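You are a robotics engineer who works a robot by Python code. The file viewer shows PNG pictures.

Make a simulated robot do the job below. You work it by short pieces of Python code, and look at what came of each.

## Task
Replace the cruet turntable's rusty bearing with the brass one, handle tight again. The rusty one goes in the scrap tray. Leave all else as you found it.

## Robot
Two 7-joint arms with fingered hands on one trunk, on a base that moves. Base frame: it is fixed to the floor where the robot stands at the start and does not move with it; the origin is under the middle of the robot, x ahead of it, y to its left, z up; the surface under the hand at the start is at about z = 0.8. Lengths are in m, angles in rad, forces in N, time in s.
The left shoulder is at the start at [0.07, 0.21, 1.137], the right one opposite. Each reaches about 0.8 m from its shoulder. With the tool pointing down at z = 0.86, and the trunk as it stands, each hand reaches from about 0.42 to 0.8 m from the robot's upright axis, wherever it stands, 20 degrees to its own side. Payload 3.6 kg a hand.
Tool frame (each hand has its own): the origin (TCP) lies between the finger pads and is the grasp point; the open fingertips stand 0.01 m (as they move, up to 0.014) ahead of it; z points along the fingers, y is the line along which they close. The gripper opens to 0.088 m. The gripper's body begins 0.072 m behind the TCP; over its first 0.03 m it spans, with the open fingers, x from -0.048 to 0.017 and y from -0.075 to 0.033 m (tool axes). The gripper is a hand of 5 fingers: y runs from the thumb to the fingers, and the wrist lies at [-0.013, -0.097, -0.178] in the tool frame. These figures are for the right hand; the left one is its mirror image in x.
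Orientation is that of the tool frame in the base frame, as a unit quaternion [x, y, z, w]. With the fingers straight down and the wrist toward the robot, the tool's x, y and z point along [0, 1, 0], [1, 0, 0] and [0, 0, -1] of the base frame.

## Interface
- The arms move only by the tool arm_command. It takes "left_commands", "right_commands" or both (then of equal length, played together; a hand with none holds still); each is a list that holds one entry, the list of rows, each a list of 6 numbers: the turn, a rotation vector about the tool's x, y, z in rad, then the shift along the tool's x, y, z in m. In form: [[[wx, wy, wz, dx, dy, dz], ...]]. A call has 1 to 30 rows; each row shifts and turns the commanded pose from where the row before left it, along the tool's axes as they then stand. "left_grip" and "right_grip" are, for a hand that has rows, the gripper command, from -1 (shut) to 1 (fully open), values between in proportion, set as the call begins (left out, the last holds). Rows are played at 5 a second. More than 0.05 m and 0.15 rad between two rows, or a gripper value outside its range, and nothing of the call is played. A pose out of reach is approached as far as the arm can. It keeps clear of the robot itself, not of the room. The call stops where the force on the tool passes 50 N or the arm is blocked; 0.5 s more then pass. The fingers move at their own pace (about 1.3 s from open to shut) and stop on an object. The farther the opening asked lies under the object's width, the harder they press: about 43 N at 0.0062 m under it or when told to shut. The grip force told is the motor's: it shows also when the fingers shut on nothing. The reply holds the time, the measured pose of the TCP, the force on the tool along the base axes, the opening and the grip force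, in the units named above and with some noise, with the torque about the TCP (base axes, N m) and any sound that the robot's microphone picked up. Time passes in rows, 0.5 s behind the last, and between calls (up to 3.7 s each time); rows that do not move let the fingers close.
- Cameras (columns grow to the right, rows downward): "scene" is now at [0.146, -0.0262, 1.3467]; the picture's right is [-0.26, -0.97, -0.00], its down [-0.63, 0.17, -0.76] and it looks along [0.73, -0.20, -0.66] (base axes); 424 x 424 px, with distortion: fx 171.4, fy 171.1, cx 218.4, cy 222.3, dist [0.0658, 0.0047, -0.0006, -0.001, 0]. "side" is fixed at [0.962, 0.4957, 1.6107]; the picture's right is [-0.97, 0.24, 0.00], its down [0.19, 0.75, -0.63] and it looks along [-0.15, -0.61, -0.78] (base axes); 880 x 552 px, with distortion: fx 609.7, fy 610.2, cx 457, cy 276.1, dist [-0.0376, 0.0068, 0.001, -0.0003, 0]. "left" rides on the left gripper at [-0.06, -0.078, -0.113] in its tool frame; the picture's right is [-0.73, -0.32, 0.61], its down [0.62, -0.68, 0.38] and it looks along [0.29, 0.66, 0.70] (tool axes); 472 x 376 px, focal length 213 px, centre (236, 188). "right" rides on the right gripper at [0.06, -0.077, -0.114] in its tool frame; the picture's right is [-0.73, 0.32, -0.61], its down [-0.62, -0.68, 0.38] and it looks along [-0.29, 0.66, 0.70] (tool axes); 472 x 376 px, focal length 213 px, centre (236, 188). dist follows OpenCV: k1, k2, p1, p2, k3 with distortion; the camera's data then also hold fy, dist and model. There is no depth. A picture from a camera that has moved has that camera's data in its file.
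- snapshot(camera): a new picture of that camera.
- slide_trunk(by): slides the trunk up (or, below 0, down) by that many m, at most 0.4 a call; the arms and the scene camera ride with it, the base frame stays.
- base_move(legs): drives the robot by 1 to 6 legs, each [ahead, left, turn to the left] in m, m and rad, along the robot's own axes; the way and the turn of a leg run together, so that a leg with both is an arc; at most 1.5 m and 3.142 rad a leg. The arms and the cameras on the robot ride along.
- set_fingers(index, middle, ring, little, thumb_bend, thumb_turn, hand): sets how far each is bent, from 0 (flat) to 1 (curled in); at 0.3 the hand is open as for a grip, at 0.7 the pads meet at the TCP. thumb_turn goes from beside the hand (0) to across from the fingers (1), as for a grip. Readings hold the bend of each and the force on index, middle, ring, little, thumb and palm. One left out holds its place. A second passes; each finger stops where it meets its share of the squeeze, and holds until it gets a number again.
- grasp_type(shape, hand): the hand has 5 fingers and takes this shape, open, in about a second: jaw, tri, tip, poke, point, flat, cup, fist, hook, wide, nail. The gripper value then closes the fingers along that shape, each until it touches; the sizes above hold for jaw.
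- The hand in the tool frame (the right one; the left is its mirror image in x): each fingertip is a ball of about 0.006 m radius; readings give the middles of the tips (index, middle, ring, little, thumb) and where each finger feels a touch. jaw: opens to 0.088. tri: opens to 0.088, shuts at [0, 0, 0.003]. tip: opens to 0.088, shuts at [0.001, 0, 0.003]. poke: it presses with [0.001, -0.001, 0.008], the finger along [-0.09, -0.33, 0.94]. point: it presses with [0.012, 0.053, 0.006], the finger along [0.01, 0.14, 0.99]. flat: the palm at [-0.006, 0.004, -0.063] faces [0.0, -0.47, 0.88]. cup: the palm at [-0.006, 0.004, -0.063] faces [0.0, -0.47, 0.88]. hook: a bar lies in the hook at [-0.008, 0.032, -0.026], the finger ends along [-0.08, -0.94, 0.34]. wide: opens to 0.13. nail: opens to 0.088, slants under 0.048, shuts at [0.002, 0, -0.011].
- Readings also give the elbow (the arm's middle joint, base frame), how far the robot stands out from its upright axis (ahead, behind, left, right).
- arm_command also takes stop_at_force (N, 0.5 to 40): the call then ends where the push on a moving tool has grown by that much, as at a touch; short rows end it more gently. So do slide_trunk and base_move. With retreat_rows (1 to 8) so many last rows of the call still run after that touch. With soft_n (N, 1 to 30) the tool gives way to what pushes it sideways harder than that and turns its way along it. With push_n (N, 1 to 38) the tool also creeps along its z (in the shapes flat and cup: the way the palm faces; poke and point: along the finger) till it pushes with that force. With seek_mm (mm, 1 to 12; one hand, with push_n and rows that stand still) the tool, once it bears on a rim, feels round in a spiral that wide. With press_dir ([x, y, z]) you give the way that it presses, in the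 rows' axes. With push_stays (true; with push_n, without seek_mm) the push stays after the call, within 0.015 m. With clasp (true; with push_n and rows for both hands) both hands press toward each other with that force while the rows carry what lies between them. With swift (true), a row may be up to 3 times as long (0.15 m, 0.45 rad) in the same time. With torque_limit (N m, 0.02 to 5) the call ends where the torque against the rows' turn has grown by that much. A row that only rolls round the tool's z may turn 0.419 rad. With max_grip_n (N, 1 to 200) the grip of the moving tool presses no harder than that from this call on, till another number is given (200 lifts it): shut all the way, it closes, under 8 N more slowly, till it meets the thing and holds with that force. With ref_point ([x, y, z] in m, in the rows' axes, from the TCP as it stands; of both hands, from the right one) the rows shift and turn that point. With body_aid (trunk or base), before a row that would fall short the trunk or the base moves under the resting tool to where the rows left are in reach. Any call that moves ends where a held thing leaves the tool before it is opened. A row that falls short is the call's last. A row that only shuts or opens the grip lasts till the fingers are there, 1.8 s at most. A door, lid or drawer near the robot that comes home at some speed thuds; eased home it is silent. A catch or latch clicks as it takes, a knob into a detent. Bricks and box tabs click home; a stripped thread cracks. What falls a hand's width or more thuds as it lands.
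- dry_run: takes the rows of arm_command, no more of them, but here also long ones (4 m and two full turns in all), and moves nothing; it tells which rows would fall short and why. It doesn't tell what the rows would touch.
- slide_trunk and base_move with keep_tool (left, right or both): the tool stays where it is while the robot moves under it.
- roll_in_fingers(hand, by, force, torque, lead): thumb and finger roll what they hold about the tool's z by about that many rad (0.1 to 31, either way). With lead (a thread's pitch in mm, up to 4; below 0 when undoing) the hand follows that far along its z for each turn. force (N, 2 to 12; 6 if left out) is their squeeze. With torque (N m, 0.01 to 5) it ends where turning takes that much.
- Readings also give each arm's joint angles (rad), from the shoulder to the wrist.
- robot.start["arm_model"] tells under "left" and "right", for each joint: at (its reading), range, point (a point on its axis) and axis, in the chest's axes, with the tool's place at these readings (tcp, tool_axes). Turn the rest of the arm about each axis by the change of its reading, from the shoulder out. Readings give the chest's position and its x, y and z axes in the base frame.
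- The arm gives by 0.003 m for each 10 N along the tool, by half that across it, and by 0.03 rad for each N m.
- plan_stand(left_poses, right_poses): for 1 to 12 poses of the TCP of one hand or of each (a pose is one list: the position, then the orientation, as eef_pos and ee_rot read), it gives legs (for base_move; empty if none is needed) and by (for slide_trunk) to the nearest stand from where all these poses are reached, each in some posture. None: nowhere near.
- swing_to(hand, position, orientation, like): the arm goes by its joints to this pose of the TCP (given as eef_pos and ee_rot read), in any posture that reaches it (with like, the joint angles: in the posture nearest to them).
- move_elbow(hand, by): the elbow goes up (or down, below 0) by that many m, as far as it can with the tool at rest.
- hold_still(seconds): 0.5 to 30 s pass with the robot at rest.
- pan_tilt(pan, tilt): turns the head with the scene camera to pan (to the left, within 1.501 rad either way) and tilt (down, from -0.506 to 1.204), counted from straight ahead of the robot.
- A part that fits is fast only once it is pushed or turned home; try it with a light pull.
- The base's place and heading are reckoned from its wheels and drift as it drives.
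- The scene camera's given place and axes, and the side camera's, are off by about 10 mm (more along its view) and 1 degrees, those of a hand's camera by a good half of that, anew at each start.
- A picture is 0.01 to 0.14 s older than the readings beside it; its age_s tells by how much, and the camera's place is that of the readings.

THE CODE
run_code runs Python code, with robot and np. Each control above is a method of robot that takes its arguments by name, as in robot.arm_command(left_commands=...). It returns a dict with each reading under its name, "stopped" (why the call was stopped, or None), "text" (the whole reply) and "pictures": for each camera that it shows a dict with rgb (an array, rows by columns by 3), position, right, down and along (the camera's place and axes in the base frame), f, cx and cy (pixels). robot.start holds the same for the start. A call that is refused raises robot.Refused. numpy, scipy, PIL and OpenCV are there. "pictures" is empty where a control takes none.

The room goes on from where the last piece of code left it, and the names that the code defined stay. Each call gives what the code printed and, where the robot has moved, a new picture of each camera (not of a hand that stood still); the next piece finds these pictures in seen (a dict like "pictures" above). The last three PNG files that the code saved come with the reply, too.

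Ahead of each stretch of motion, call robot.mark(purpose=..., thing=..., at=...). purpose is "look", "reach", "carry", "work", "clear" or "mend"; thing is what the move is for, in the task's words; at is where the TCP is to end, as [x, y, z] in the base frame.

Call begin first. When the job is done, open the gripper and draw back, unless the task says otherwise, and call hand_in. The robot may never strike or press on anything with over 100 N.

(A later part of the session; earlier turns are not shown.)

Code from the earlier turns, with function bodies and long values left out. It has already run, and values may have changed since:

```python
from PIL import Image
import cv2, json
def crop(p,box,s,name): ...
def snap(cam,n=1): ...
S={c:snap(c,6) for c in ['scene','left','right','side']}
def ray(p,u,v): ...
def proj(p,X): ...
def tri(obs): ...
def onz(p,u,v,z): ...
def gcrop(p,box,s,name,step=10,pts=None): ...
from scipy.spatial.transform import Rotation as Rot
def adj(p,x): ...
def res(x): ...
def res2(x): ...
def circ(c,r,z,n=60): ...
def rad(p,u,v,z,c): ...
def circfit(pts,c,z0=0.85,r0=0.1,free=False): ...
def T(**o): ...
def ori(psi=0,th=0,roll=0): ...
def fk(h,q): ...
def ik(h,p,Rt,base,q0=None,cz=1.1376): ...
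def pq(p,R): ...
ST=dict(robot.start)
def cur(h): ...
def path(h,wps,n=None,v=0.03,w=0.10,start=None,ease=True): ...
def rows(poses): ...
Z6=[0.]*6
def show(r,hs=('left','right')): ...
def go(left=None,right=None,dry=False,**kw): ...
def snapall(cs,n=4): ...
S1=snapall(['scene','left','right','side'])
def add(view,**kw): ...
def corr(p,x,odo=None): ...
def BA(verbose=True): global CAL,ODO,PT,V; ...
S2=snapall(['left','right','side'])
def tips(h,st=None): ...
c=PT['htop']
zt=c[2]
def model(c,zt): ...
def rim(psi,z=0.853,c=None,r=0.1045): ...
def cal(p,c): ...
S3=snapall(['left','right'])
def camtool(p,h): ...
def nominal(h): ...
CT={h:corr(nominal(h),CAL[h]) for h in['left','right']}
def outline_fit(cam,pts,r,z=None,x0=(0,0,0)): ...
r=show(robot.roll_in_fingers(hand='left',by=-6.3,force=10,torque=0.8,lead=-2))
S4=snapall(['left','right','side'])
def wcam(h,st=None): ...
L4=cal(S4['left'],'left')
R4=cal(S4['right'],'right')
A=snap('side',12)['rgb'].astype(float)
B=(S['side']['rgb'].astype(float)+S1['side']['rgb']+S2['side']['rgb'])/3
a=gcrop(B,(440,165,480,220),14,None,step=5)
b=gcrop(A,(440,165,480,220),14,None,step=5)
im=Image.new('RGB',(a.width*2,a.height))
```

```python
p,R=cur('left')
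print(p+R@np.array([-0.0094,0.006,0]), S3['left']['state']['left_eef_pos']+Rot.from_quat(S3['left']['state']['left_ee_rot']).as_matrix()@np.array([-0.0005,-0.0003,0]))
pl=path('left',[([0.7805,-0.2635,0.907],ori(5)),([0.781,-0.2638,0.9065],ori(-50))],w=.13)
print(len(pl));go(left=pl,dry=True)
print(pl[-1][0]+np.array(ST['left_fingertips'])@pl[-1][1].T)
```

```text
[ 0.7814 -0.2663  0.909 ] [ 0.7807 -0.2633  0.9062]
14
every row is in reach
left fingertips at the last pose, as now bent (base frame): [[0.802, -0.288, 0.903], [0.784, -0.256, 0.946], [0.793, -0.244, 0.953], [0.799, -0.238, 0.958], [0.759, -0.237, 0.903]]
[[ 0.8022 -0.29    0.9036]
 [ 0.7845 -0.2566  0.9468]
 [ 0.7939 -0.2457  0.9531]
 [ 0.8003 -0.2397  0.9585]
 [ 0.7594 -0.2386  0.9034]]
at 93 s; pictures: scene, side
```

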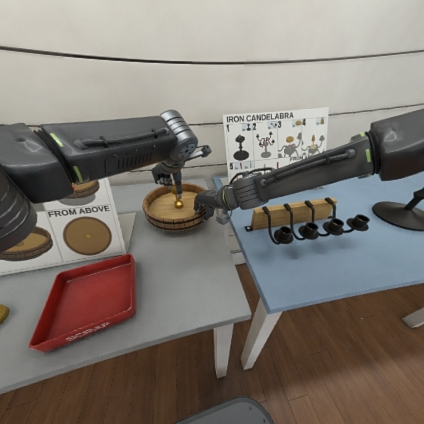

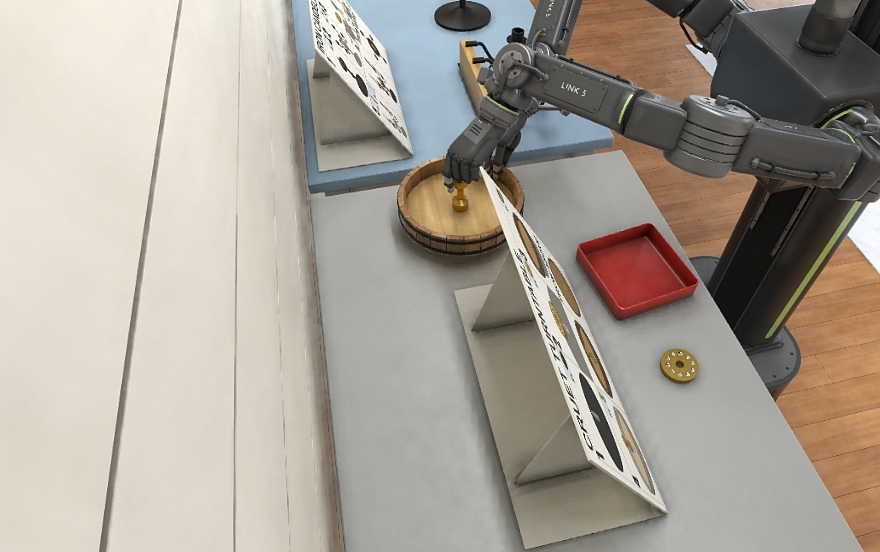

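```python
import re
def drytips(h,rws=[Z6]):
    r=robot.dry_run(**{h+'_commands':[rws]})
    m=re.search(h+r' fingertips at the last pose.*?: (\[\[.*?\]\])',r['text']);return np.array(json.loads(m.group(1)))
def cur2(h):
    p,R=cur(h);t=drytips(h)
    return (t-np.array(ST[h+'_fingertips'])@R.T).mean(0),R
print(cur('left')[0],cur2('left')[0],cur2('left')[0],cur('right')[0],cur2('right')[0])
AX=np.array([0.781,-0.2639])
robot.mark(purpose="work",thing="unscrew the turntable's handle",at=[0.781,-0.2639,0.91])
pl=path('left',[([0.7805,-0.2635,0.907],ori(5)),([*AX,0.9065],ori(-48))],w=.13,start=cur2('left'))
go(left=pl)
print(cur2('left')[0])
r=show(robot.roll_in_fingers(hand='left',by=-6.3,force=8,torque=0.1,lead=-1.0))
print(r['text'])
```

```text
[ 0.7721 -0.2602  0.909 ] [ 0.7716 -0.259   0.908 ] [ 0.7716 -0.259   0.908 ] [ 0.6963 -0.3289  0.8507] [ 0.6969 -0.3285  0.8508]
t 96.2 stopped: None
  left [0.7821, -0.2629, 0.9048] psi,th,roll [-47.9   0.2   0.2] F [1.0, 0.3, 0.5] T [0.02, 0.04, 0.0] open 0.0559 grip 0.1 [0.1, 0.0, 0.0, 0.0, 0.0, 0.0]
  * right_touch [[0.0067, 0.0034, 0.0024], [-0.0102, 0.004, 0.0018], [-0.0257, 0.0069, -0.0009], [-0.0387, 0.0151, -0.0129], [-0.0006, -0.0081, 0.0031]]
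  * left joints allow a turn about the tool's z of [0.349, -1.571]
[ 0.7808 -0.2634  0.907 ]
t 112.2 stopped: the twist at the wrist rose to the torque asked for
  left [0.7824, -0.2625, 0.9047] psi,th,roll [-4.3 -0.3 -0.3] F [-0.2, 0.5, 0.1] T [-0.02, 0.0, 0.01] open 0.0367 grip 0.0 [0.1, 0.0, 0.0, 0.0, 0.1, 0.1]
  right [0.6962, -0.3289, 0.8509] psi,th,roll [38.7 18.4  0. ] F [0.7, 1.1, 1.4] T [-0.05, 0.07, 0.07] open 0.0049 grip 12.2 [7.9, 2.6, 1.5, 0.9, 12.0, 0.1]
  * left_mean force [-0.19, 0.33, -0.28]
  * right_mean force [0.66, 1.21, 0.05]
  * right_touch [[0.0063, 0.0045, 0.0028], [-0.01, 0.0039, 0.0019], [-0.0242, 0.006, 0.0001], [-0.0369, 0.0141, -0.0129], [0.0001, -0.0069, 0.0037]]
  * fingers rolled -0.524
  * strokes 2
time_s: 112.2
left_eef_pos: [0.7824, -0.2625, 0.9047]
left_ee_rot: [0.733, 0.68, -0.004, 0.0]
left_contact_force: [-0.2, 0.5, 0.1]
left_mean force: [-0.19, 0.33, -0.28]
left_torque: [-0.02, 0.0, 0.01]
left_opening: 0.0367
left_finger_force: 0.0
left_shape: tip
left_bend: [0.53, 0.93, 0.95, 0.97, 0.53, 1.0]
left_finger forces: [0.1, 0.0, 0.0, 0.0, 0.1, 0.1]
left_fingertips: [[-0.0001, 0.024, 0.0028], [0.0073, -0.0033, -0.0403], [0.0215, -0.0056, -0.0466], [0.031, -0.0071, -0.0534], [0.0005, -0.0246, 0.0028]]
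left_joint angles: [1.819, 0.162, -1.702, 1.103, 1.325, -1.189, 0.949]
left_elbow: [0.4886, -0.0259, 1.0726]
right_eef_pos: [0.6962, -0.3289, 0.8509]
right_ee_rot: [0.427, 0.89, 0.144, 0.069]
right_contact_force: [0.7, 1.1, 1.4]
right_mean force: [0.66, 1.21, 0.05]
right_torque: [-0.05, 0.07, 0.07]
right_opening: 0.0049
right_finger_force: 12.2
right_shape: jaw
right_bend: [0.68, 0.68, 0.66, 0.61, 0.66, 1.0]
right_finger forces: [7.9, 2.6, 1.5, 0.9, 12.0, 0.1]
right_fingertips: [[0.0049, 0.0068, 0.004], [-0.01, 0.0083, 0.0027], [-0.0224, 0.0096, 0.0014], [-0.0358, 0.0185, -0.0105], [-0.0004, -0.0115, 0.0021]]
right_touch: [[0.0063, 0.0045, 0.0028], [-0.01, 0.0039, 0.0019], [-0.0242, 0.006, 0.0001], [-0.0369, 0.0141, -0.0129], [0.0001, -0.0069, 0.0037]]
right_joint angles: [-0.974, 2.532, 0.754, 1.883, 0.74, -0.257, 1.367]
right_elbow: [0.416, -0.6248, 1.1272]
trunk travel left (down, up): [-0.534, 0.406]
robot x, y, heading: [0.1135, -0.2561, -0.001]
stands out: [0.707, 0.267, 0.301, 0.447]
chest position: [0.1218, -0.257, 0.9977]
chest axes: [[1.0, -0.0001, -0.0036], [0.0001, 1.0, 0.0005], [0.0036, -0.0005, 1.0]]
head pan, tilt: [-0.262, 0.712]
fingers rolled: -0.524
strokes: 2
stopped: the twist at the wrist rose to the torque asked for
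at 112 s; pictures: scene, left, side
```

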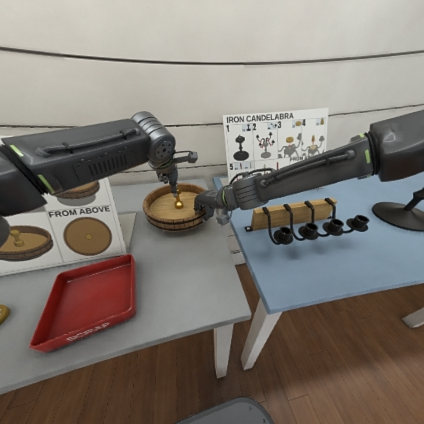

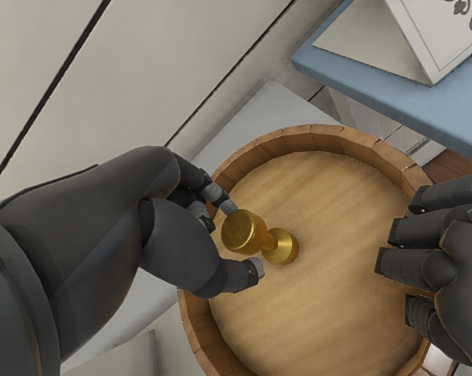

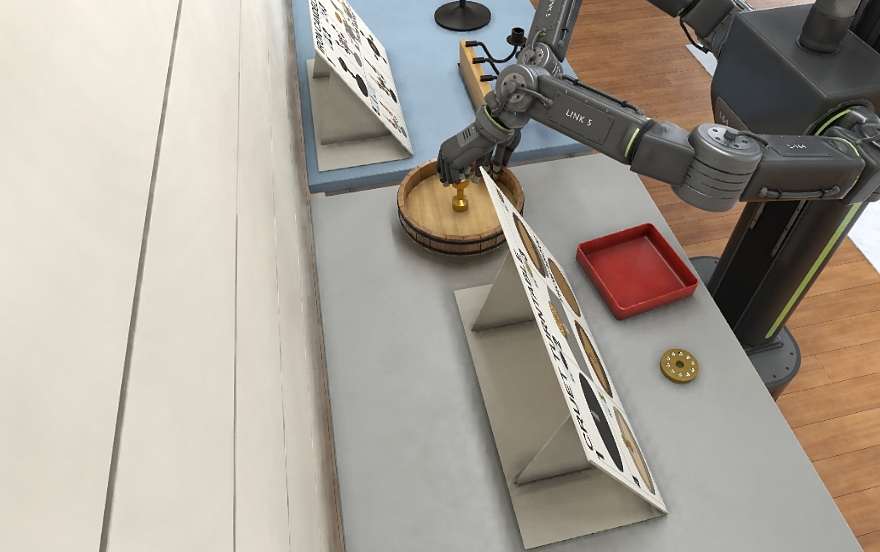

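```python
S5=snapall(['left','right','side'])
def hmodel(o,n=30): # handle model in the tool frame; o = top centre (z down)
    return np.concatenate([circ(o,.0125,o[2],n),circ(o,.0148,o[2]+.003,n),circ(o,.0148,o[2]+.017,n),circ(o,.0145,o[2]+.056,n),circ(o,.0145,o[2]+.069,n)])
gcrop(S5['left'],(190,170,320,310),8,'a.png',pts=np.r_[proj(CT['left'],hmodel(np.array([0,0,-.006]))),proj(CT['left'],ST['left_fingertips'])])
a=gcrop(B,(440,165,480,220),14,None,step=5);b=gcrop(S5['side'],(440,165,480,220),14,None,step=5)
im=Image.new('RGB',(a.width*2,a.height));im.paste(a,(0,0));im.paste(b,(a.width,0));im.save('c.png')
print(cur2('left')[0])
```

```text
[ 0.7813 -0.263   0.9055]
at 112 s; pictures: scene, side, a.png, c.png
```

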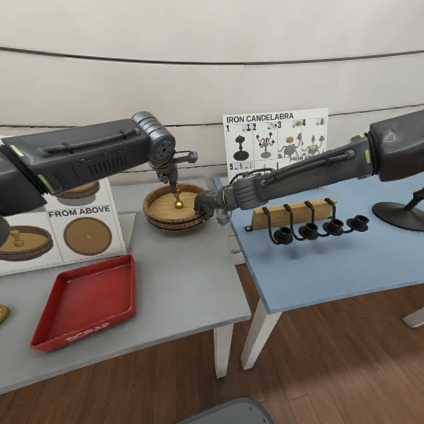

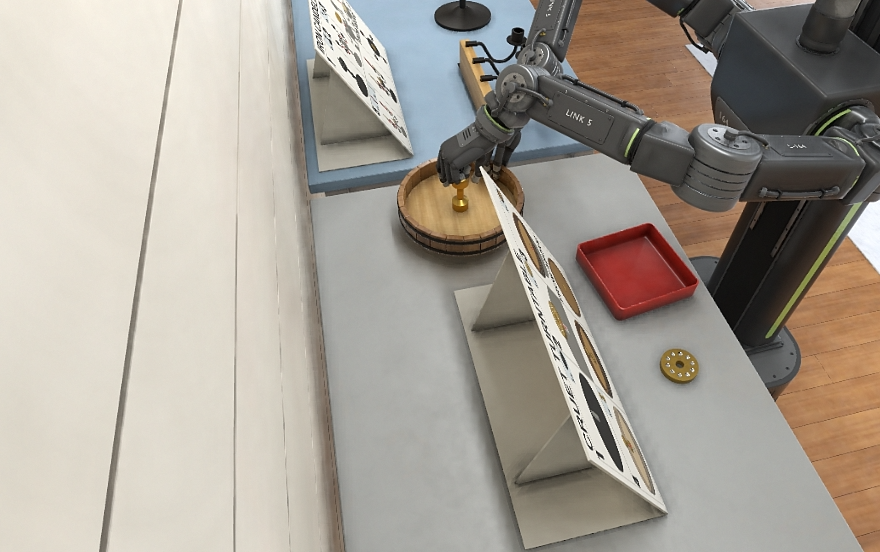

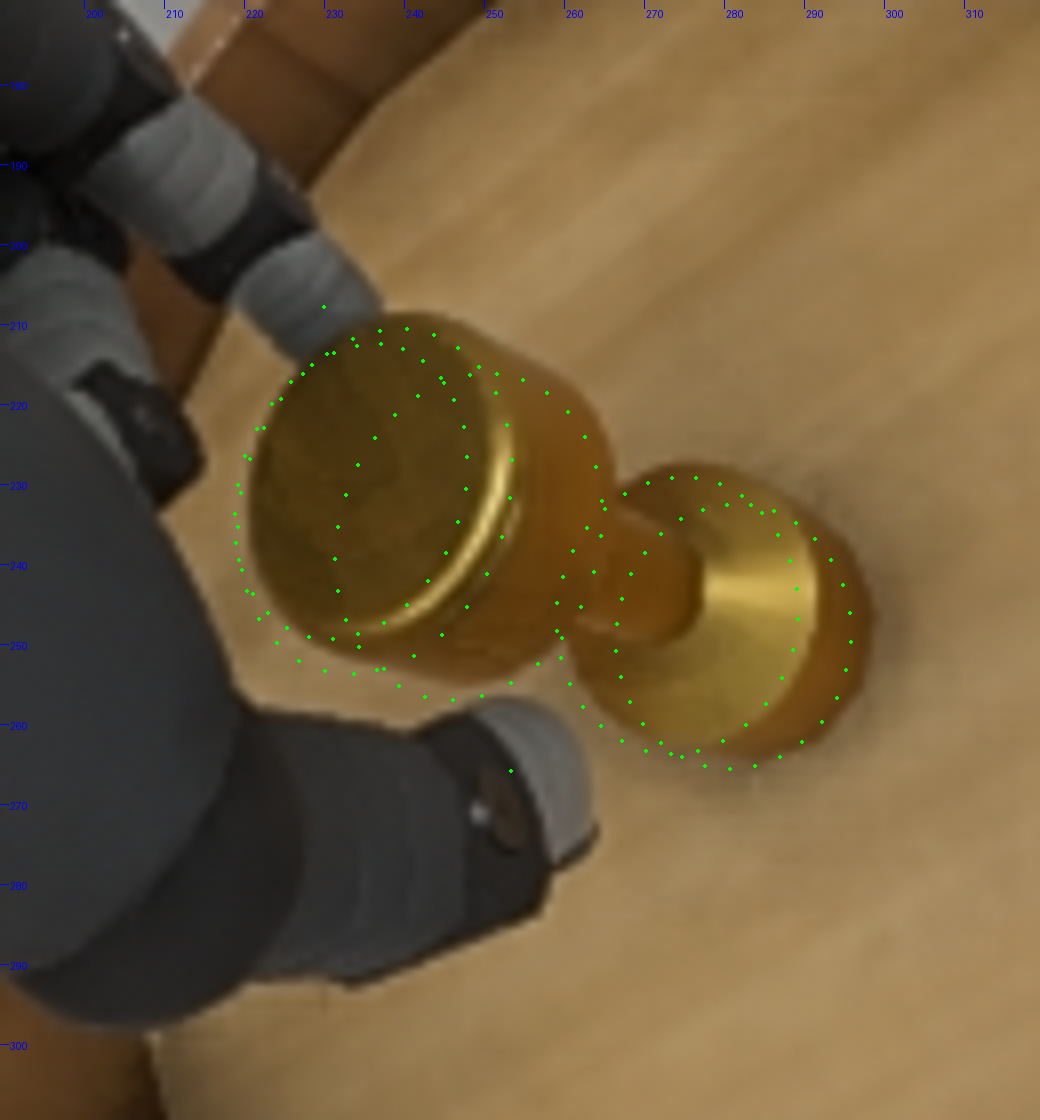

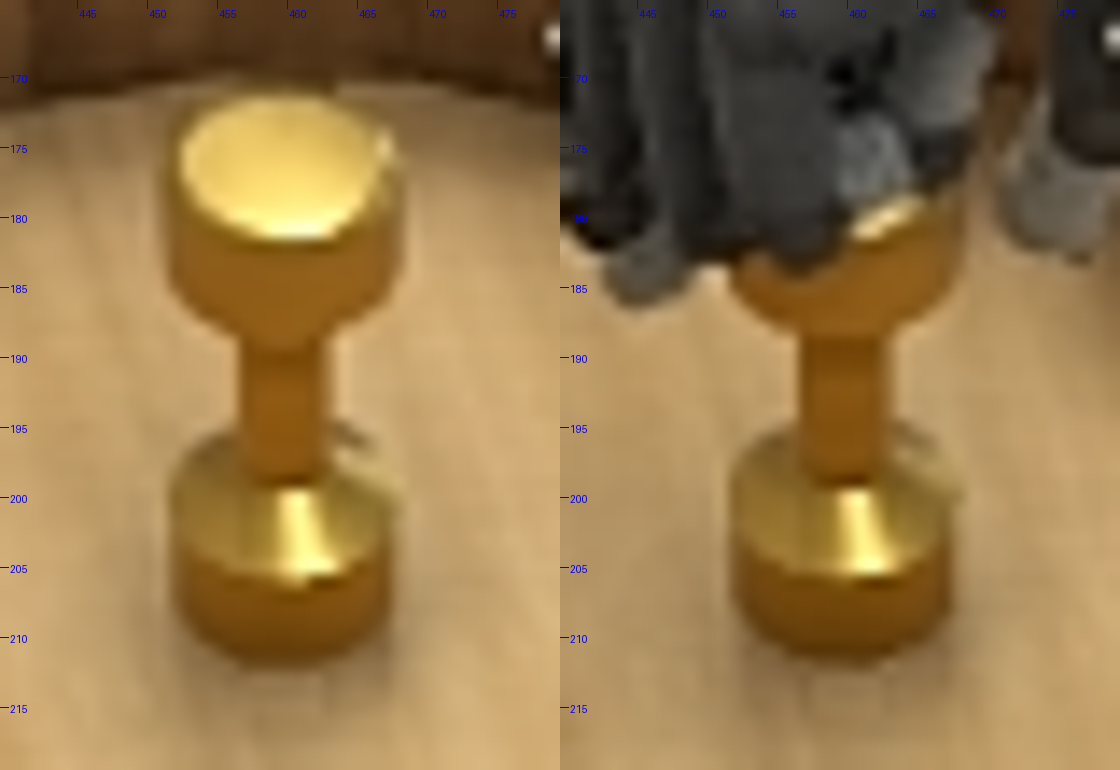

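```python
AX=np.array([0.781,-0.2646])
robot.mark(purpose="work",thing="unscrew the turntable's handle",at=[*AX,0.9065])
go(left=path('left',[([*AX,0.9065],ori(-55))],w=.13,start=cur2('left')),left_grip=-0.05)
go(left=[Z6],left_grip=-1,max_grip_n=25)
for k in range(3):
    r=go(left=[[0,0,-0.09,0,0,0]]*4)
    print('   right F,T',r['right_contact_force'],r['right_torque'])
```

```text
t 114.6 stopped: None
  left [0.7826, -0.2644, 0.9048] psi,th,roll [-55.    0.3   0.1] F [-0.4, -0.3, 0.8] T [-0.01, 0.02, 0.0] open 0.0409 grip 0.1 [0.0, 0.0, 0.1, 0.0, 0.0, 0.0]
  * right_touch [[0.006, 0.0046, 0.0023], [-0.0094, 0.0041, 0.0019], [-0.0247, 0.0062, -0.001], [-0.038, 0.0148, -0.0135], [-0.0004, -0.0072, 0.0042]]
  * left joints allow a turn about the tool's z of [0.349, -1.745]
t 116.1 stopped: None
  left [0.7824, -0.2637, 0.9052] psi,th,roll [-55.    0.4   0.1] F [2.3, 0.6, -0.6] T [-0.01, -0.02, 0.06] open 0.0235 grip 24.7 [22.5, 0.1, 0.0, 0.0, 21.9, 0.1]
  * left_mean force [0.61, 0.15, 0.05]
  * left_touch [[-0.0004, 0.0168, 0.003], None, None, None, [-0.0015, -0.0145, 0.0023]]
  * right_mean force [-0.44, 1.16, 0.01]
  * right_touch [[0.0055, 0.0022, 0.0027], [-0.0091, 0.0039, 0.0014], [-0.0254, 0.0053, -0.0014], [-0.0379, 0.0135, -0.0129], [-0.0001, -0.0071, 0.0038]]
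  * left joints allow a turn about the tool's z of [0.349, -1.745]
t 117.5 stopped: None
  left [0.7812, -0.2659, 0.9071] psi,th,roll [-34.6   0.1  -0.3] F [-1.4, -2.7, -0.2] T [-0.04, 0.0, -0.23] open 0.0218 grip 25.0 [25.7, 0.1, 0.1, 0.0, 25.1, 0.0]
  * left_touch [[-0.0011, 0.015, 0.0026], None, None, None, [0.0056, -0.0144, 0.0024]]
  * right_touch [[0.0052, 0.0042, 0.0032], [-0.0086, 0.0044, 0.0015], [-0.0247, 0.0065, 0.0002], [-0.0383, 0.0153, -0.013], [-0.0002, -0.0071, 0.0045]]
  * left joints allow a turn about the tool's z of [0.698, -1.222]
   right F,T [1.3, 2.0, -0.5] [-0.08, 0.07, 0.12]
t 119.0 stopped: None
  left [0.784, -0.257, 0.9059] psi,th,roll [-13.3  -0.    0. ] F [0.9, 13.7, -0.2] T [0.04, -0.02, 0.01] open 0.0195 grip 24.2 [17.3, 0.0, 0.0, 0.0, 21.5, 0.0]
  * left_touch [[-0.002, 0.0132, 0.0011], None, None, None, [-0.0016, -0.0111, 0.0011]]
  * right_touch [[0.0044, 0.0034, 0.0027], [-0.0091, 0.0036, 0.0015], [-0.0244, 0.0046, -0.0004], [-0.0358, 0.0119, -0.0116], [-0.0003, -0.0083, 0.0042]]
  * left joints allow a turn about the tool's z of [1.047, -0.873]
   right F,T [-2.3, -1.3, 0.5] [-0.07, 0.1, 0.03]
t 120.3 stopped: None
  left [0.78, -0.2612, 0.9093] psi,th,roll [7.2 0.1 0.1] F [-2.7, 7.9, 1.2] T [0.04, 0.02, 0.06] open 0.0013 grip 0.1 [8.1, 0.1, 0.0, 0.0, 0.0, 0.0]
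  * left_touch [[-0.0038, 0.0064, 0.0027], None, None, None, None]
  * right_touch [[0.0078, 0.0044, 0.0022], [-0.0078, 0.0035, 0.0009], [-0.0241, 0.0032, -0.0015], None, [0.0009, -0.0069, 0.004]]
  * left joints allow a turn about the tool's z of [1.396, -0.524]
   right F,T [1.5, 0.1, 0.2] [-0.07, 0.09, -0.06]
at 120 s; pictures: scene, left, side
```

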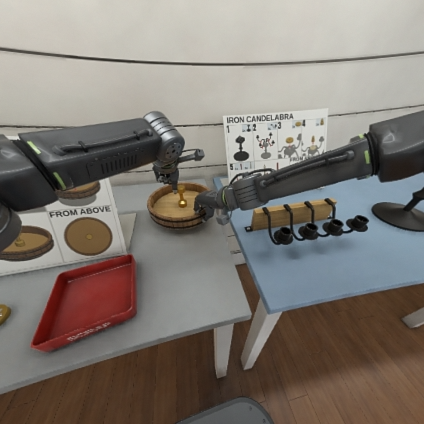

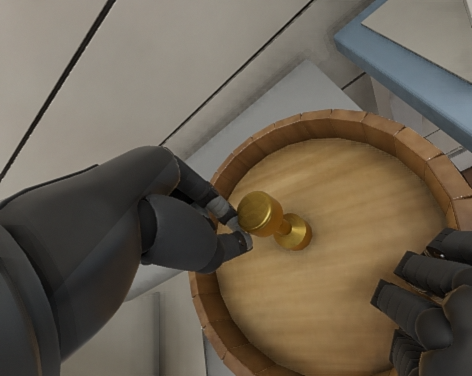

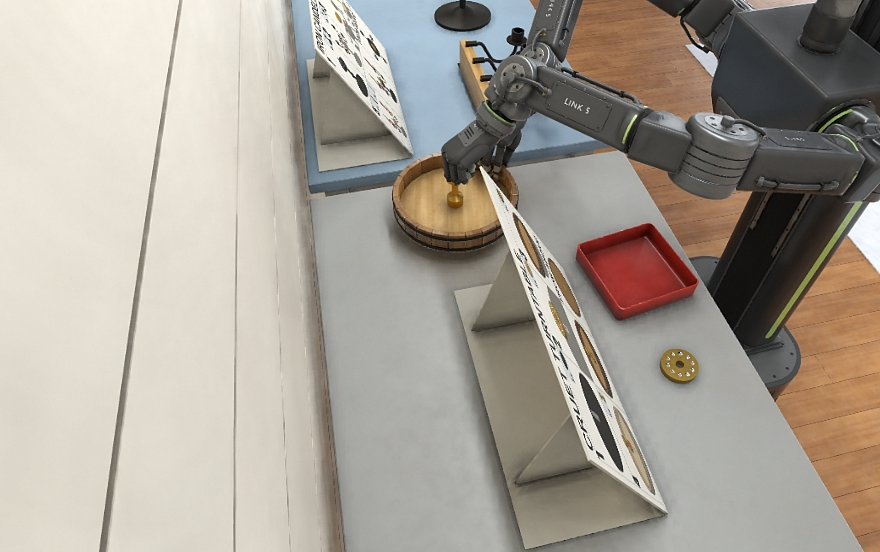

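```python
S6=snapall(['left','right','side'],8)
print(ST['left_fingertips'],cur2('left')[0])
gcrop(S6['left'],(190,160,330,300),7,'a.png')
ims=[]
for SS,ctr in [(S3,(236,231)),(S4,(244,217)),(S5,(237,230)),(S6,(255,210))]:
    u,v=ctr;x=SS['left']['rgb'][v-24:v+24,u-24:u+24].astype(float).mean(2)
    m=np.median(x[16:32,16:32]);ims.append(cv2.resize(np.clip((x-m)*10+128,0,255).astype(np.uint8),None,fx=6,fy=6,interpolation=cv2.INTER_CUBIC))
Image.fromarray(np.hstack(ims)).save('b.png')
gcrop(S6['right'],(110,40,330,290),4,'c.png')
```

```text
[[-0.0013, 0.0073, 0.0029], [0.0076, -0.0026, -0.04], [0.0214, -0.0065, -0.0469], [0.0303, -0.0072, -0.0518], [0.0002, -0.005, 0.0015]] [ 0.7811 -0.2644  0.9063]
at 120 s; pictures: scene, side, a.png, b.png, c.png
```

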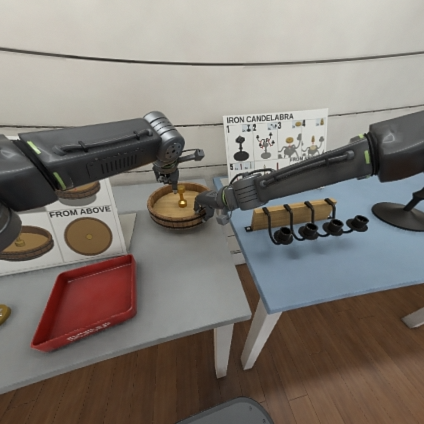

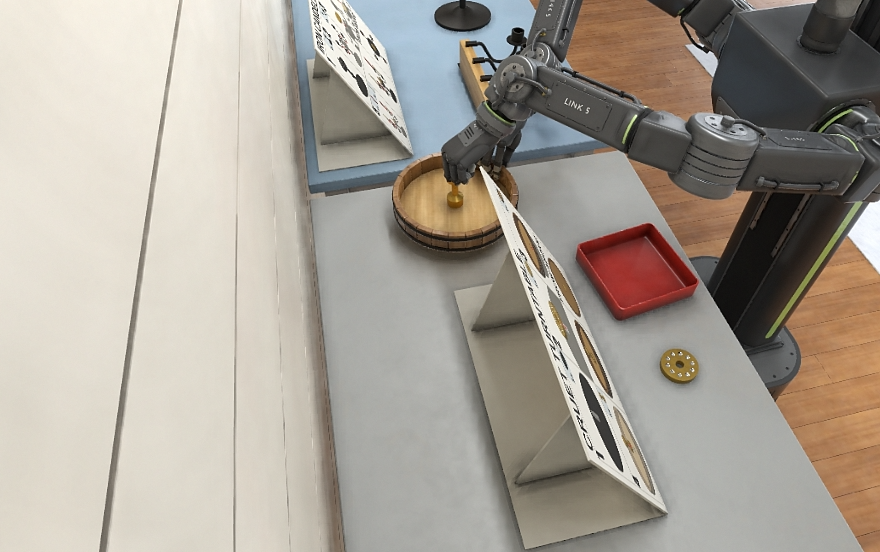

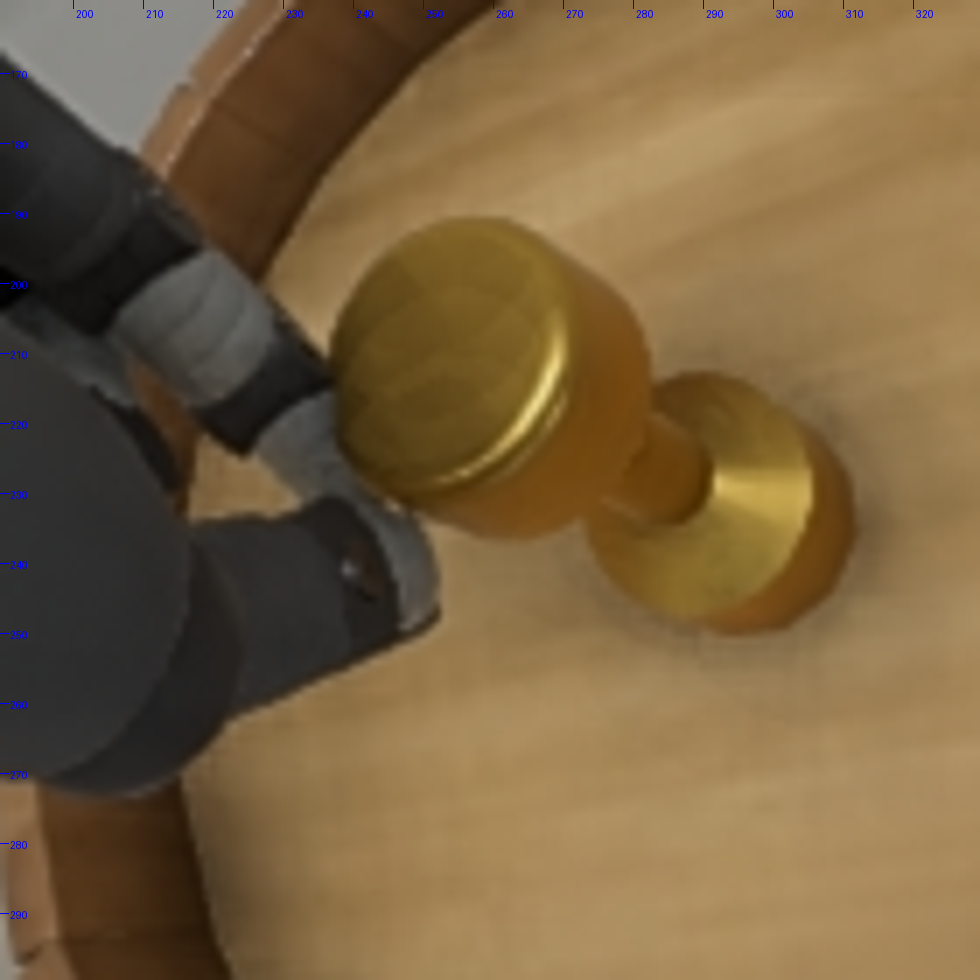

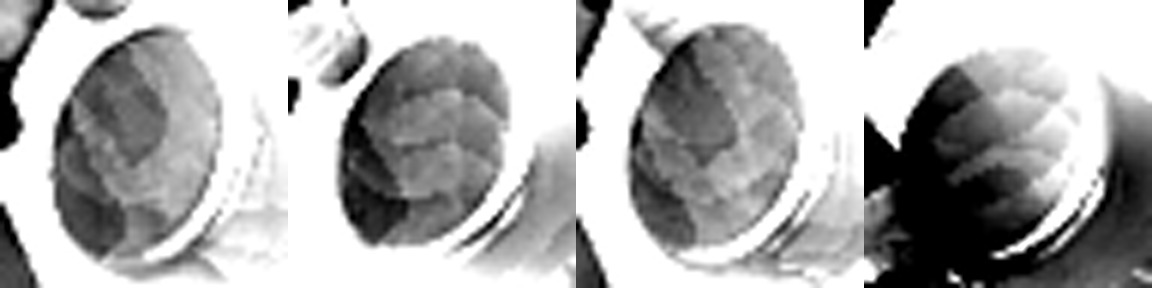

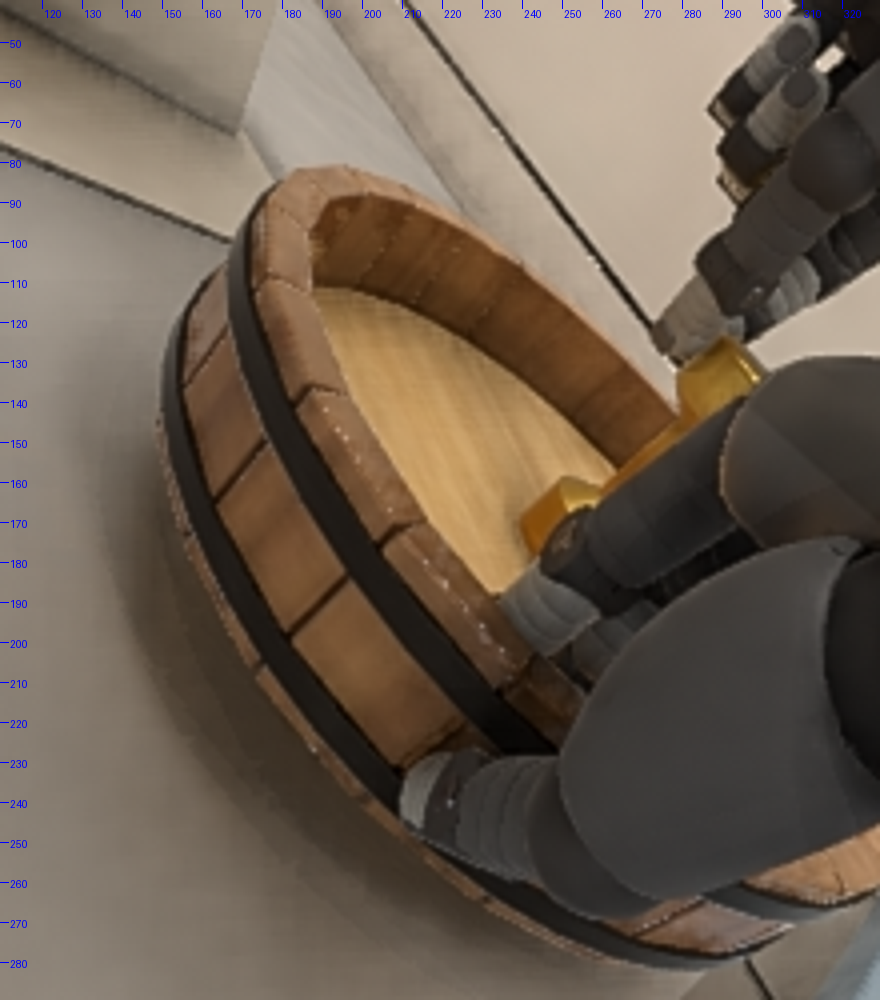

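```python
def hfit(top,low=None,foot=None,z=None):
    out=[]
    out.append(outline_fit(CT['left'],top,.0148,z=z))
    if low: out.append(outline_fit(CT['left'],low,.0148,z=None if z is None else z+.0145,x0=(0,0,.01)))
    if foot: out.append(outline_fit(CT['left'],foot,.0145,z=None if z is None else z+.053,x0=(0,0,.05)))
    for o in out: print(o)
    return out
hfit([(258,190.4),(245,195.5),(236.7,211),(239,223.5),(247,231),(271.5,208),(266,224)],[(282.6,214),(279,227),(273,233),(262,236.4),(279,202)],[(290,212.6),(305.6,229),(289,247.8),(274,237),(301,241),(302,219)])
hfit([(258,190.4),(245,195.5),(236.7,211),(239,223.5),(247,231),(271.5,208),(266,224)],[(282.6,214),(279,227),(273,233),(262,236.4),(279,202)],[(290,212.6),(305.6,229),(289,247.8),(274,237),(301,241),(302,219)],z=-.0015)
gcrop(S6['side'],(385,140,535,265),6,'a.png')
sd=V['side0']
print(proj(sd,[0.781,-0.2646,0.85]),onz(sd,454.7,199.6,.85),onz(sd,459.6,203.5,.85))
```

```text
(array([-0.0477, -0.0805, -0.1153]), array([-0., -0., -0., -0., -0., -0., -0.]))
(array([-0.0181,  0.0056,  0.013 ]), array([-0.22,  0.16,  0.03, -0.06,  0.09]))
(array([-0.0194,  0.0027,  0.0472]), array([ 0.17,  0.09,  0.24, -0.17, -0.16, -0.19]))
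(array([-0.0182,  0.0055,  0.    ]), array([-0.41, -0.13, -0.22, -0.68, -0.12, -0.8 ,  0.02]))
(array([-0.0181,  0.0056,  0.01  ]), array([-0.22,  0.16,  0.03, -0.06,  0.09]))
(array([-0.0184,  0.0045,  0.05  ]), array([ 0.63,  0.25,  0.53,  0.37, -0.02,  0.05]))
[[460.007  202.2682]] [ 0.7885 -0.2736  0.85  ] [ 0.7825 -0.2618  0.85  ]
at 120 s; pictures: a.png
```

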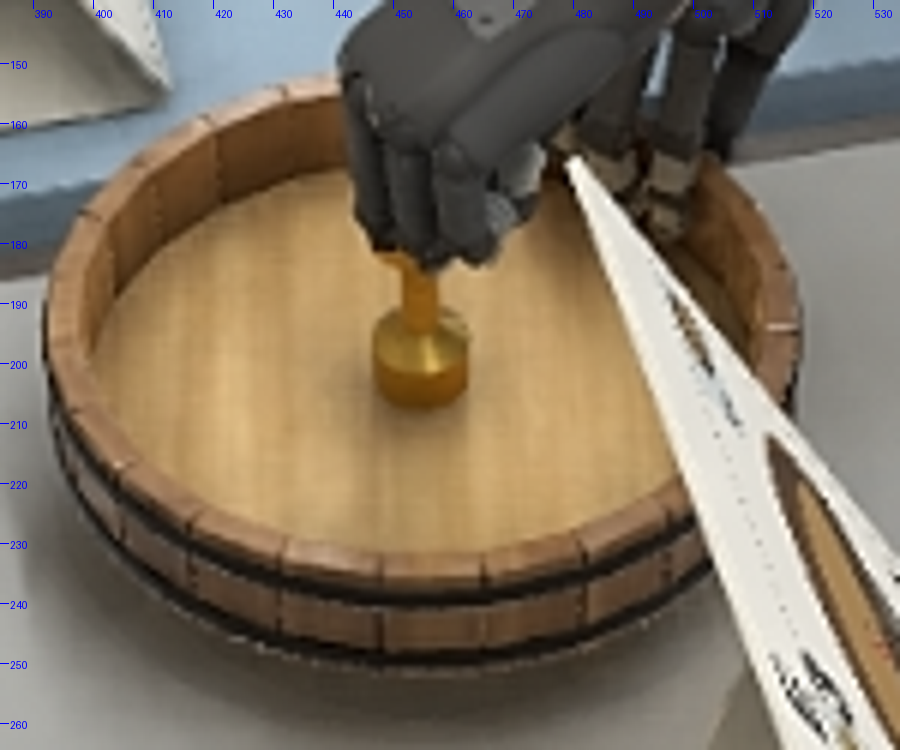

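```python
AX0=np.array([0.781,-0.2646]);AX=np.array([0.7875,-0.2786])
robot.mark(purpose="mend",thing="the handle, which slipped out of the pinch: grip it anew with three fingers",at=[*AX,0.9065])
go(left=[[0,0,0,.005,0,0],Z6],left_grip=0.4)
show(robot.grasp_type(shape='tri',hand='left'),['left']);print(ST['left_fingertips'])
def over(ax,z,psi,off=(0.002,0)):
    R=ori(psi);return (np.r_[ax,z]-R@np.array([off[0],off[1],0]),R)
pl=path('left',[over(AX,.9065,-15),over(AX,.9065,-52)],w=.13,start=cur2('left'))
go(left=pl,left_grip=0.1);print(ST['left_fingertips'],cur2('left')[0])
S7=snapall(['left'])
gcrop(S7['left'],(190,170,320,310),8,'a.png',pts=np.r_[proj(CT['left'],hmodel(np.array([0.002,0,-.006]))),proj(CT['left'],ST['left_fingertips'])])
```

```text
t 121.4 stopped: None
  left [0.7802, -0.2598, 0.9062] psi,th,roll [ 7.  -0.1  0.1] F [0.4, 0.1, 0.4] T [0.02, -0.01, 0.01] open 0.061 grip 0.0 [0.0, 0.0, 0.1, 0.0, 0.0, 0.1]
  * right_touch [[0.0082, 0.0039, 0.0039], [-0.0083, 0.0032, 0.0008], [-0.0245, 0.0041, -0.0018], None, [0.0008, -0.0071, 0.0039]]
  * left joints allow a turn about the tool's z of [1.396, -0.524]
t 122.3 stopped: None
  left [0.7802, -0.2595, 0.9062] psi,th,roll [ 7.  -0.1  0.1] F [-0.5, 0.4, 0.1] T [0.01, -0.02, -0.01] open 0.0811 grip 0.0 [0.0, 0.0, 0.0, 0.1, 0.1, 0.0]
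  * right_touch [[0.0079, 0.0041, 0.0027], [-0.0091, 0.0027, 0.0014], [-0.0243, 0.003, -0.002], None, [0.0015, -0.0066, 0.0041]]
[[-0.0068, 0.0503, 0.0016], [0.0067, 0.0472, 0.0037], [0.0213, -0.0057, -0.0458], [0.0303, -0.0072, -0.0518], [-0.001, -0.0502, 0.0015]]
t 125.1 stopped: None
  left [0.7856, -0.28, 0.9063] psi,th,roll [-51.9  -0.   -0.1] F [0.4, -0.1, -0.5] T [-0.02, 0.01, -0.01] open 0.0476 grip 0.1 [0.0, 0.0, 0.0, 0.1, 0.0, 0.0]
  * right_touch [[0.0047, 0.0036, 0.0034], [-0.0079, 0.0035, 0.0017], None, None, [-0.0014, -0.0071, 0.0048]]
  * left joints allow a turn about the tool's z of [0.349, -1.571]
[[-0.0073, 0.0298, 0.0047], [0.0081, 0.0301, 0.0033], [0.0209, -0.0062, -0.0466], [0.0303, -0.0072, -0.0518], [-0.0001, -0.0313, 0.002]] [ 0.7861 -0.2804  0.9071]
at 125 s; pictures: scene, left, side, a.png
```

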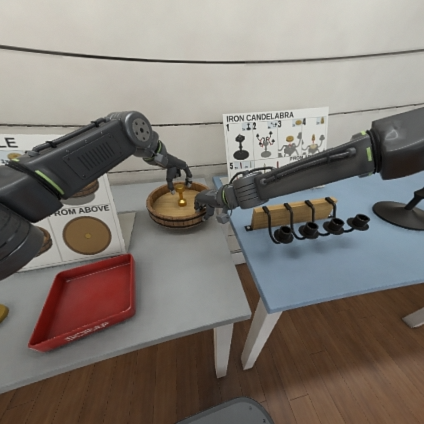

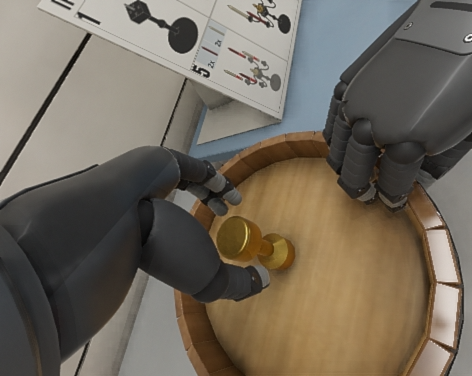

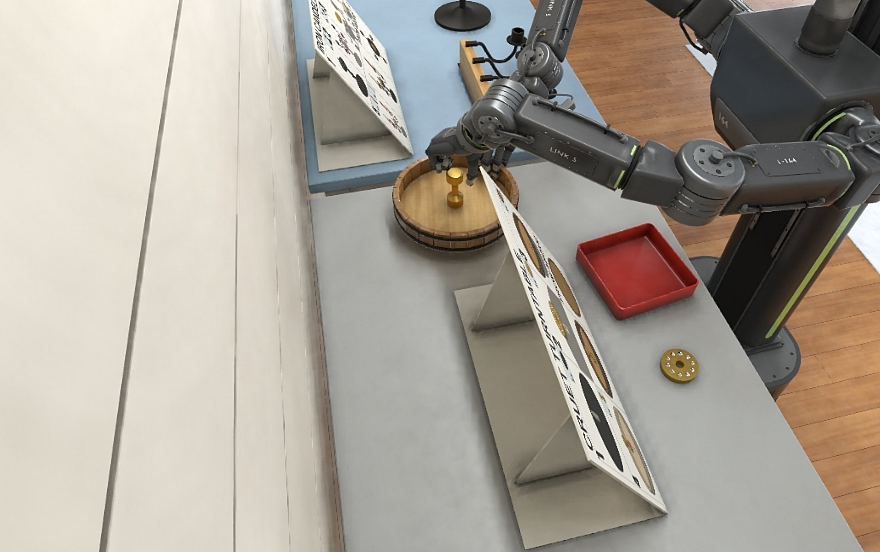

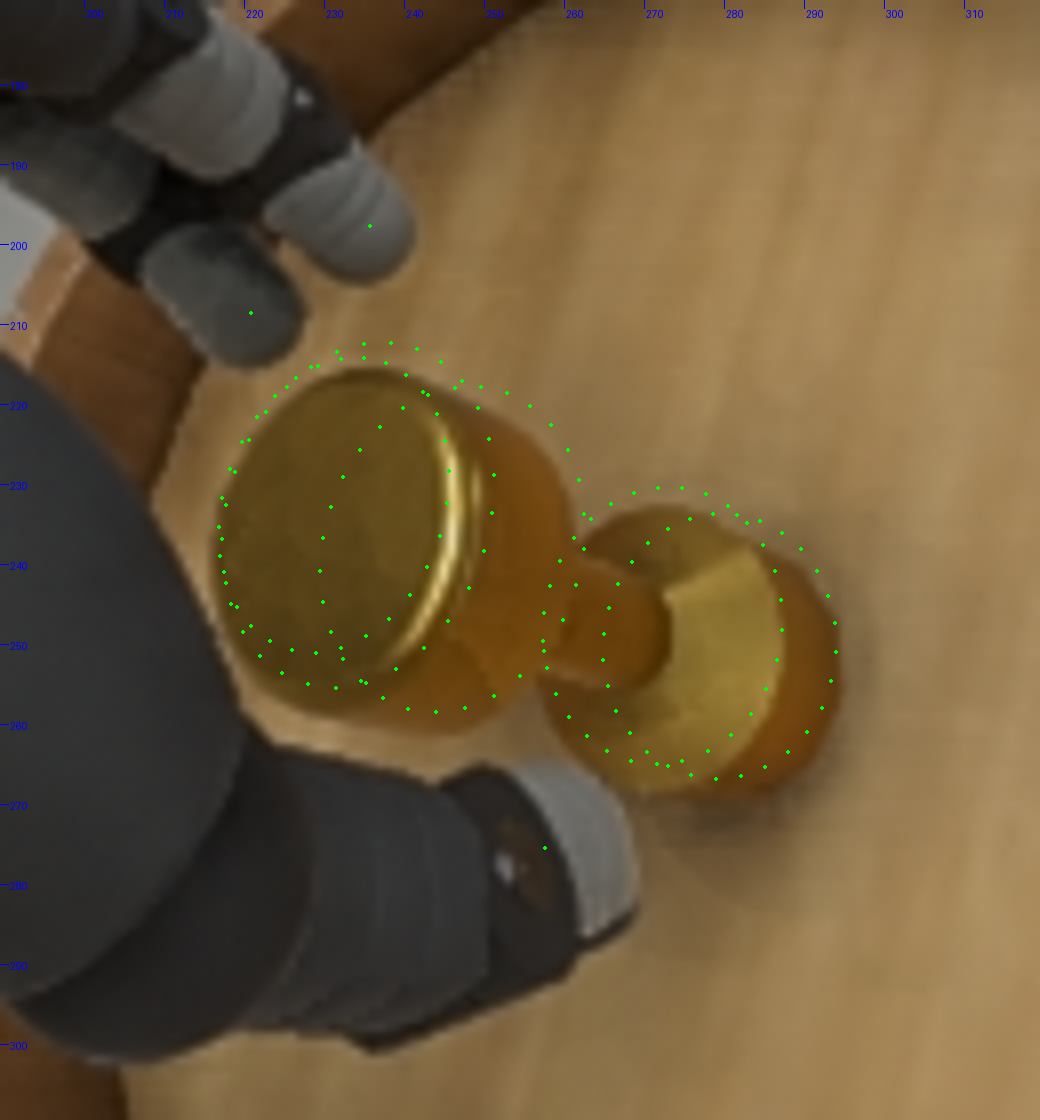

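```python
o=hfit([(235.5,215.3),(223,220.5),(215.7,238),(218.5,251.5),(227,258),(249.6,233),(244.5,250)],[(261.3,238),(257,253.5),(244,261),(256,225)],[(272.5,232.6),(287.5,251),(272,268.6),(257.5,256),(283,262)],z=-.003)
k=np.mean([a[0][:2] for a in o],0);print(k)
d=k-np.array([0.0004,0]);d=[0,0,0,float(d[0])/2,float(d[1])/2,0]
r=go(left=[d,d,Z6,Z6,Z6,Z6],left_grip=-1,max_grip_n=200);print(ST['left_fingertips'])
p,R=cur2('left');print(p)
robot.mark(purpose="mend",thing="slide the turntable back to where it stood",at=[*AX0,0.9065])
r=go(left=path('left',[(np.r_[AX0,p[2]],R)],n=7,start=(p,R)))
print(ST['left_fingertips'],r['right_contact_force'],r['right_torque'],r['right_finger forces'])
```

```text
(array([ 0.004 , -0.0009,  0.    ]), array([-0.23,  0.54,  0.11, -0.06, -0.04,  0.1 ,  0.42]))
(array([ 0.0041, -0.0011,  0.01  ]), array([ 0.01,  0.28, -0.38, -0.28]))
(array([ 0.0033, -0.002 ,  0.05  ]), array([ 0.46,  0.26,  0.44,  0.23, -0.11]))
[ 0.0038 -0.0013]
t 126.9 stopped: None
  left [0.7896, -0.2783, 0.9071] psi,th,roll [-51.9   0.1   0.1] F [-0.5, 0.9, 0.1] T [-0.03, -0.06, 0.07] open 0.0164 grip 43.0 [17.7, 19.4, 0.1, 0.0, 38.4, 0.0]
  * left_mean force [0.55, -0.01, 0.0]
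  * left_touch [[-0.0079, 0.0135, 0.0026], [0.005, 0.0144, 0.0056], None, None, [-0.001, -0.0149, 0.0017]]
  * right_mean force [0.12, -1.03, 0.16]
  * right_touch [[0.0083, 0.0034, 0.0036], [-0.0084, 0.0024, 0.0025], [-0.0245, 0.0039, -0.0022], None, [0.0013, -0.007, 0.0032]]
  * left joints allow a turn about the tool's z of [0.175, -1.571]
[[-0.0097, 0.0151, 0.0026], [0.007, 0.0154, 0.004], [0.0202, -0.0062, -0.0496], [0.0296, -0.007, -0.0555], [-0.0009, -0.0183, 0.0017]]
[ 0.7881 -0.2769  0.9068]
t 128.8 stopped: None
  left [0.7833, -0.2696, 0.9071] psi,th,roll [-51.8   0.8  -0. ] F [14.1, -10.5, 0.0] T [-0.23, -0.2, 0.12] open 0.0163 grip 42.6 [25.2, 27.2, 0.0, 0.0, 33.8, 0.0]
  * left_touch [[-0.008, 0.0171, 0.0041], [0.0059, 0.0167, 0.0047], None, None, [-0.0011, -0.0117, 0.0017]]
  * right_touch [[0.0047, 0.0032, 0.003], [-0.0094, 0.0033, 0.003], [-0.024, 0.0054, -0.0025], [-0.0347, 0.0108, -0.0112], [-0.0012, -0.0068, 0.0036]]
  * left joints allow a turn about the tool's z of [0.349, -1.571]
[[-0.0083, 0.0191, 0.0038], [0.0072, 0.0205, 0.0038], [0.0213, -0.0044, -0.0551], [0.0301, -0.0049, -0.061], [-0.0009, -0.0142, 0.0016]] [-1.2, 0.2, 1.0] [-0.03, 0.06, 0.02] [8.5, 1.2, 2.2, 0.8, 12.1, 0.0]
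at 129 s; pictures: scene, left, side
```

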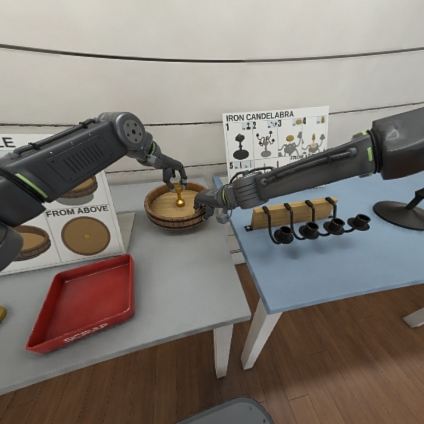

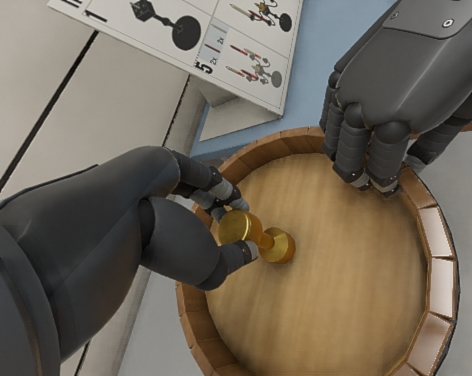

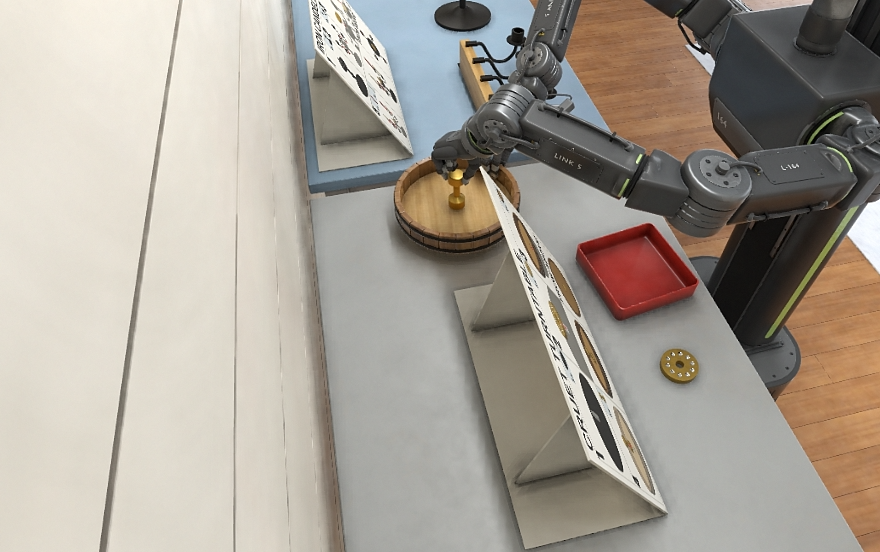

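```python
robot.mark(purpose="work",thing="unscrew the turntable's handle",at=[0.7865,-0.2733,0.9065])
p,R=cur2('left');print(p)
r=go(left=path('left',[(np.array([0.7865,-0.2733,p[2]]),R)],n=3,start=(p,R))+[]);print(ST['left_fingertips'])
for k in range(3):
    if np.hypot(*r['left_contact_force'][:2])>6: break
    r=go(left=[[0,0,-0.06,0,0,0]]*3,torque_limit=0.7);print(ST['left_fingertips'])
```

```text
[ 0.7808 -0.2652  0.9062]
t 129.9 stopped: None
  left [0.7853, -0.2715, 0.9062] psi,th,roll [-51.8   0.3   0. ] F [-2.9, 3.2, 0.8] T [-0.07, -0.03, 0.02] open 0.0156 grip 43.0 [21.0, 20.4, 0.0, 0.1, 43.0, 0.1]
  * left_touch [[-0.0076, 0.0139, 0.0035], [0.0059, 0.0136, 0.0048], None, None, [-0.0016, -0.0142, 0.0016]]
  * right_touch [[0.0057, 0.0049, 0.0026], [-0.008, 0.0043, 0.002], [-0.0239, 0.0054, -0.0022], [-0.0368, 0.0116, -0.0105], [-0.0009, -0.0047, 0.0033]]
  * left joints allow a turn about the tool's z of [0.349, -1.571]
[[-0.0093, 0.0154, 0.0042], [0.0079, 0.017, 0.0033], [0.0213, -0.0044, -0.0551], [0.0301, -0.0049, -0.061], [-0.0022, -0.0176, 0.0015]]
t 131.1 stopped: None
  left [0.7852, -0.2732, 0.9066] psi,th,roll [-42.2   0.4  -0.3] F [-6.6, -0.7, 0.7] T [-0.09, -0.07, -0.05] open 0.0149 grip 43.4 [18.6, 20.9, 0.0, 0.0, 42.2, 0.0]
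  * left_touch [[-0.0083, 0.0123, 0.0033], [0.0062, 0.0142, 0.0037], None, None, [0.0029, -0.0141, 0.0007]]
  * right_touch [[0.005, 0.0054, 0.0033], [-0.0081, 0.0043, 0.002], [-0.0242, 0.0052, -0.0023], [-0.036, 0.0107, -0.0117], [0.0, -0.007, 0.0035]]
  * left joints allow a turn about the tool's z of [0.524, -1.396]
[[-0.0105, 0.0134, 0.0035], [0.007, 0.0173, 0.0032], [0.0213, -0.0044, -0.0551], [0.0301, -0.0049, -0.061], [0.0034, -0.0173, 0.0015]]
at 131 s; pictures: scene, left, side
```

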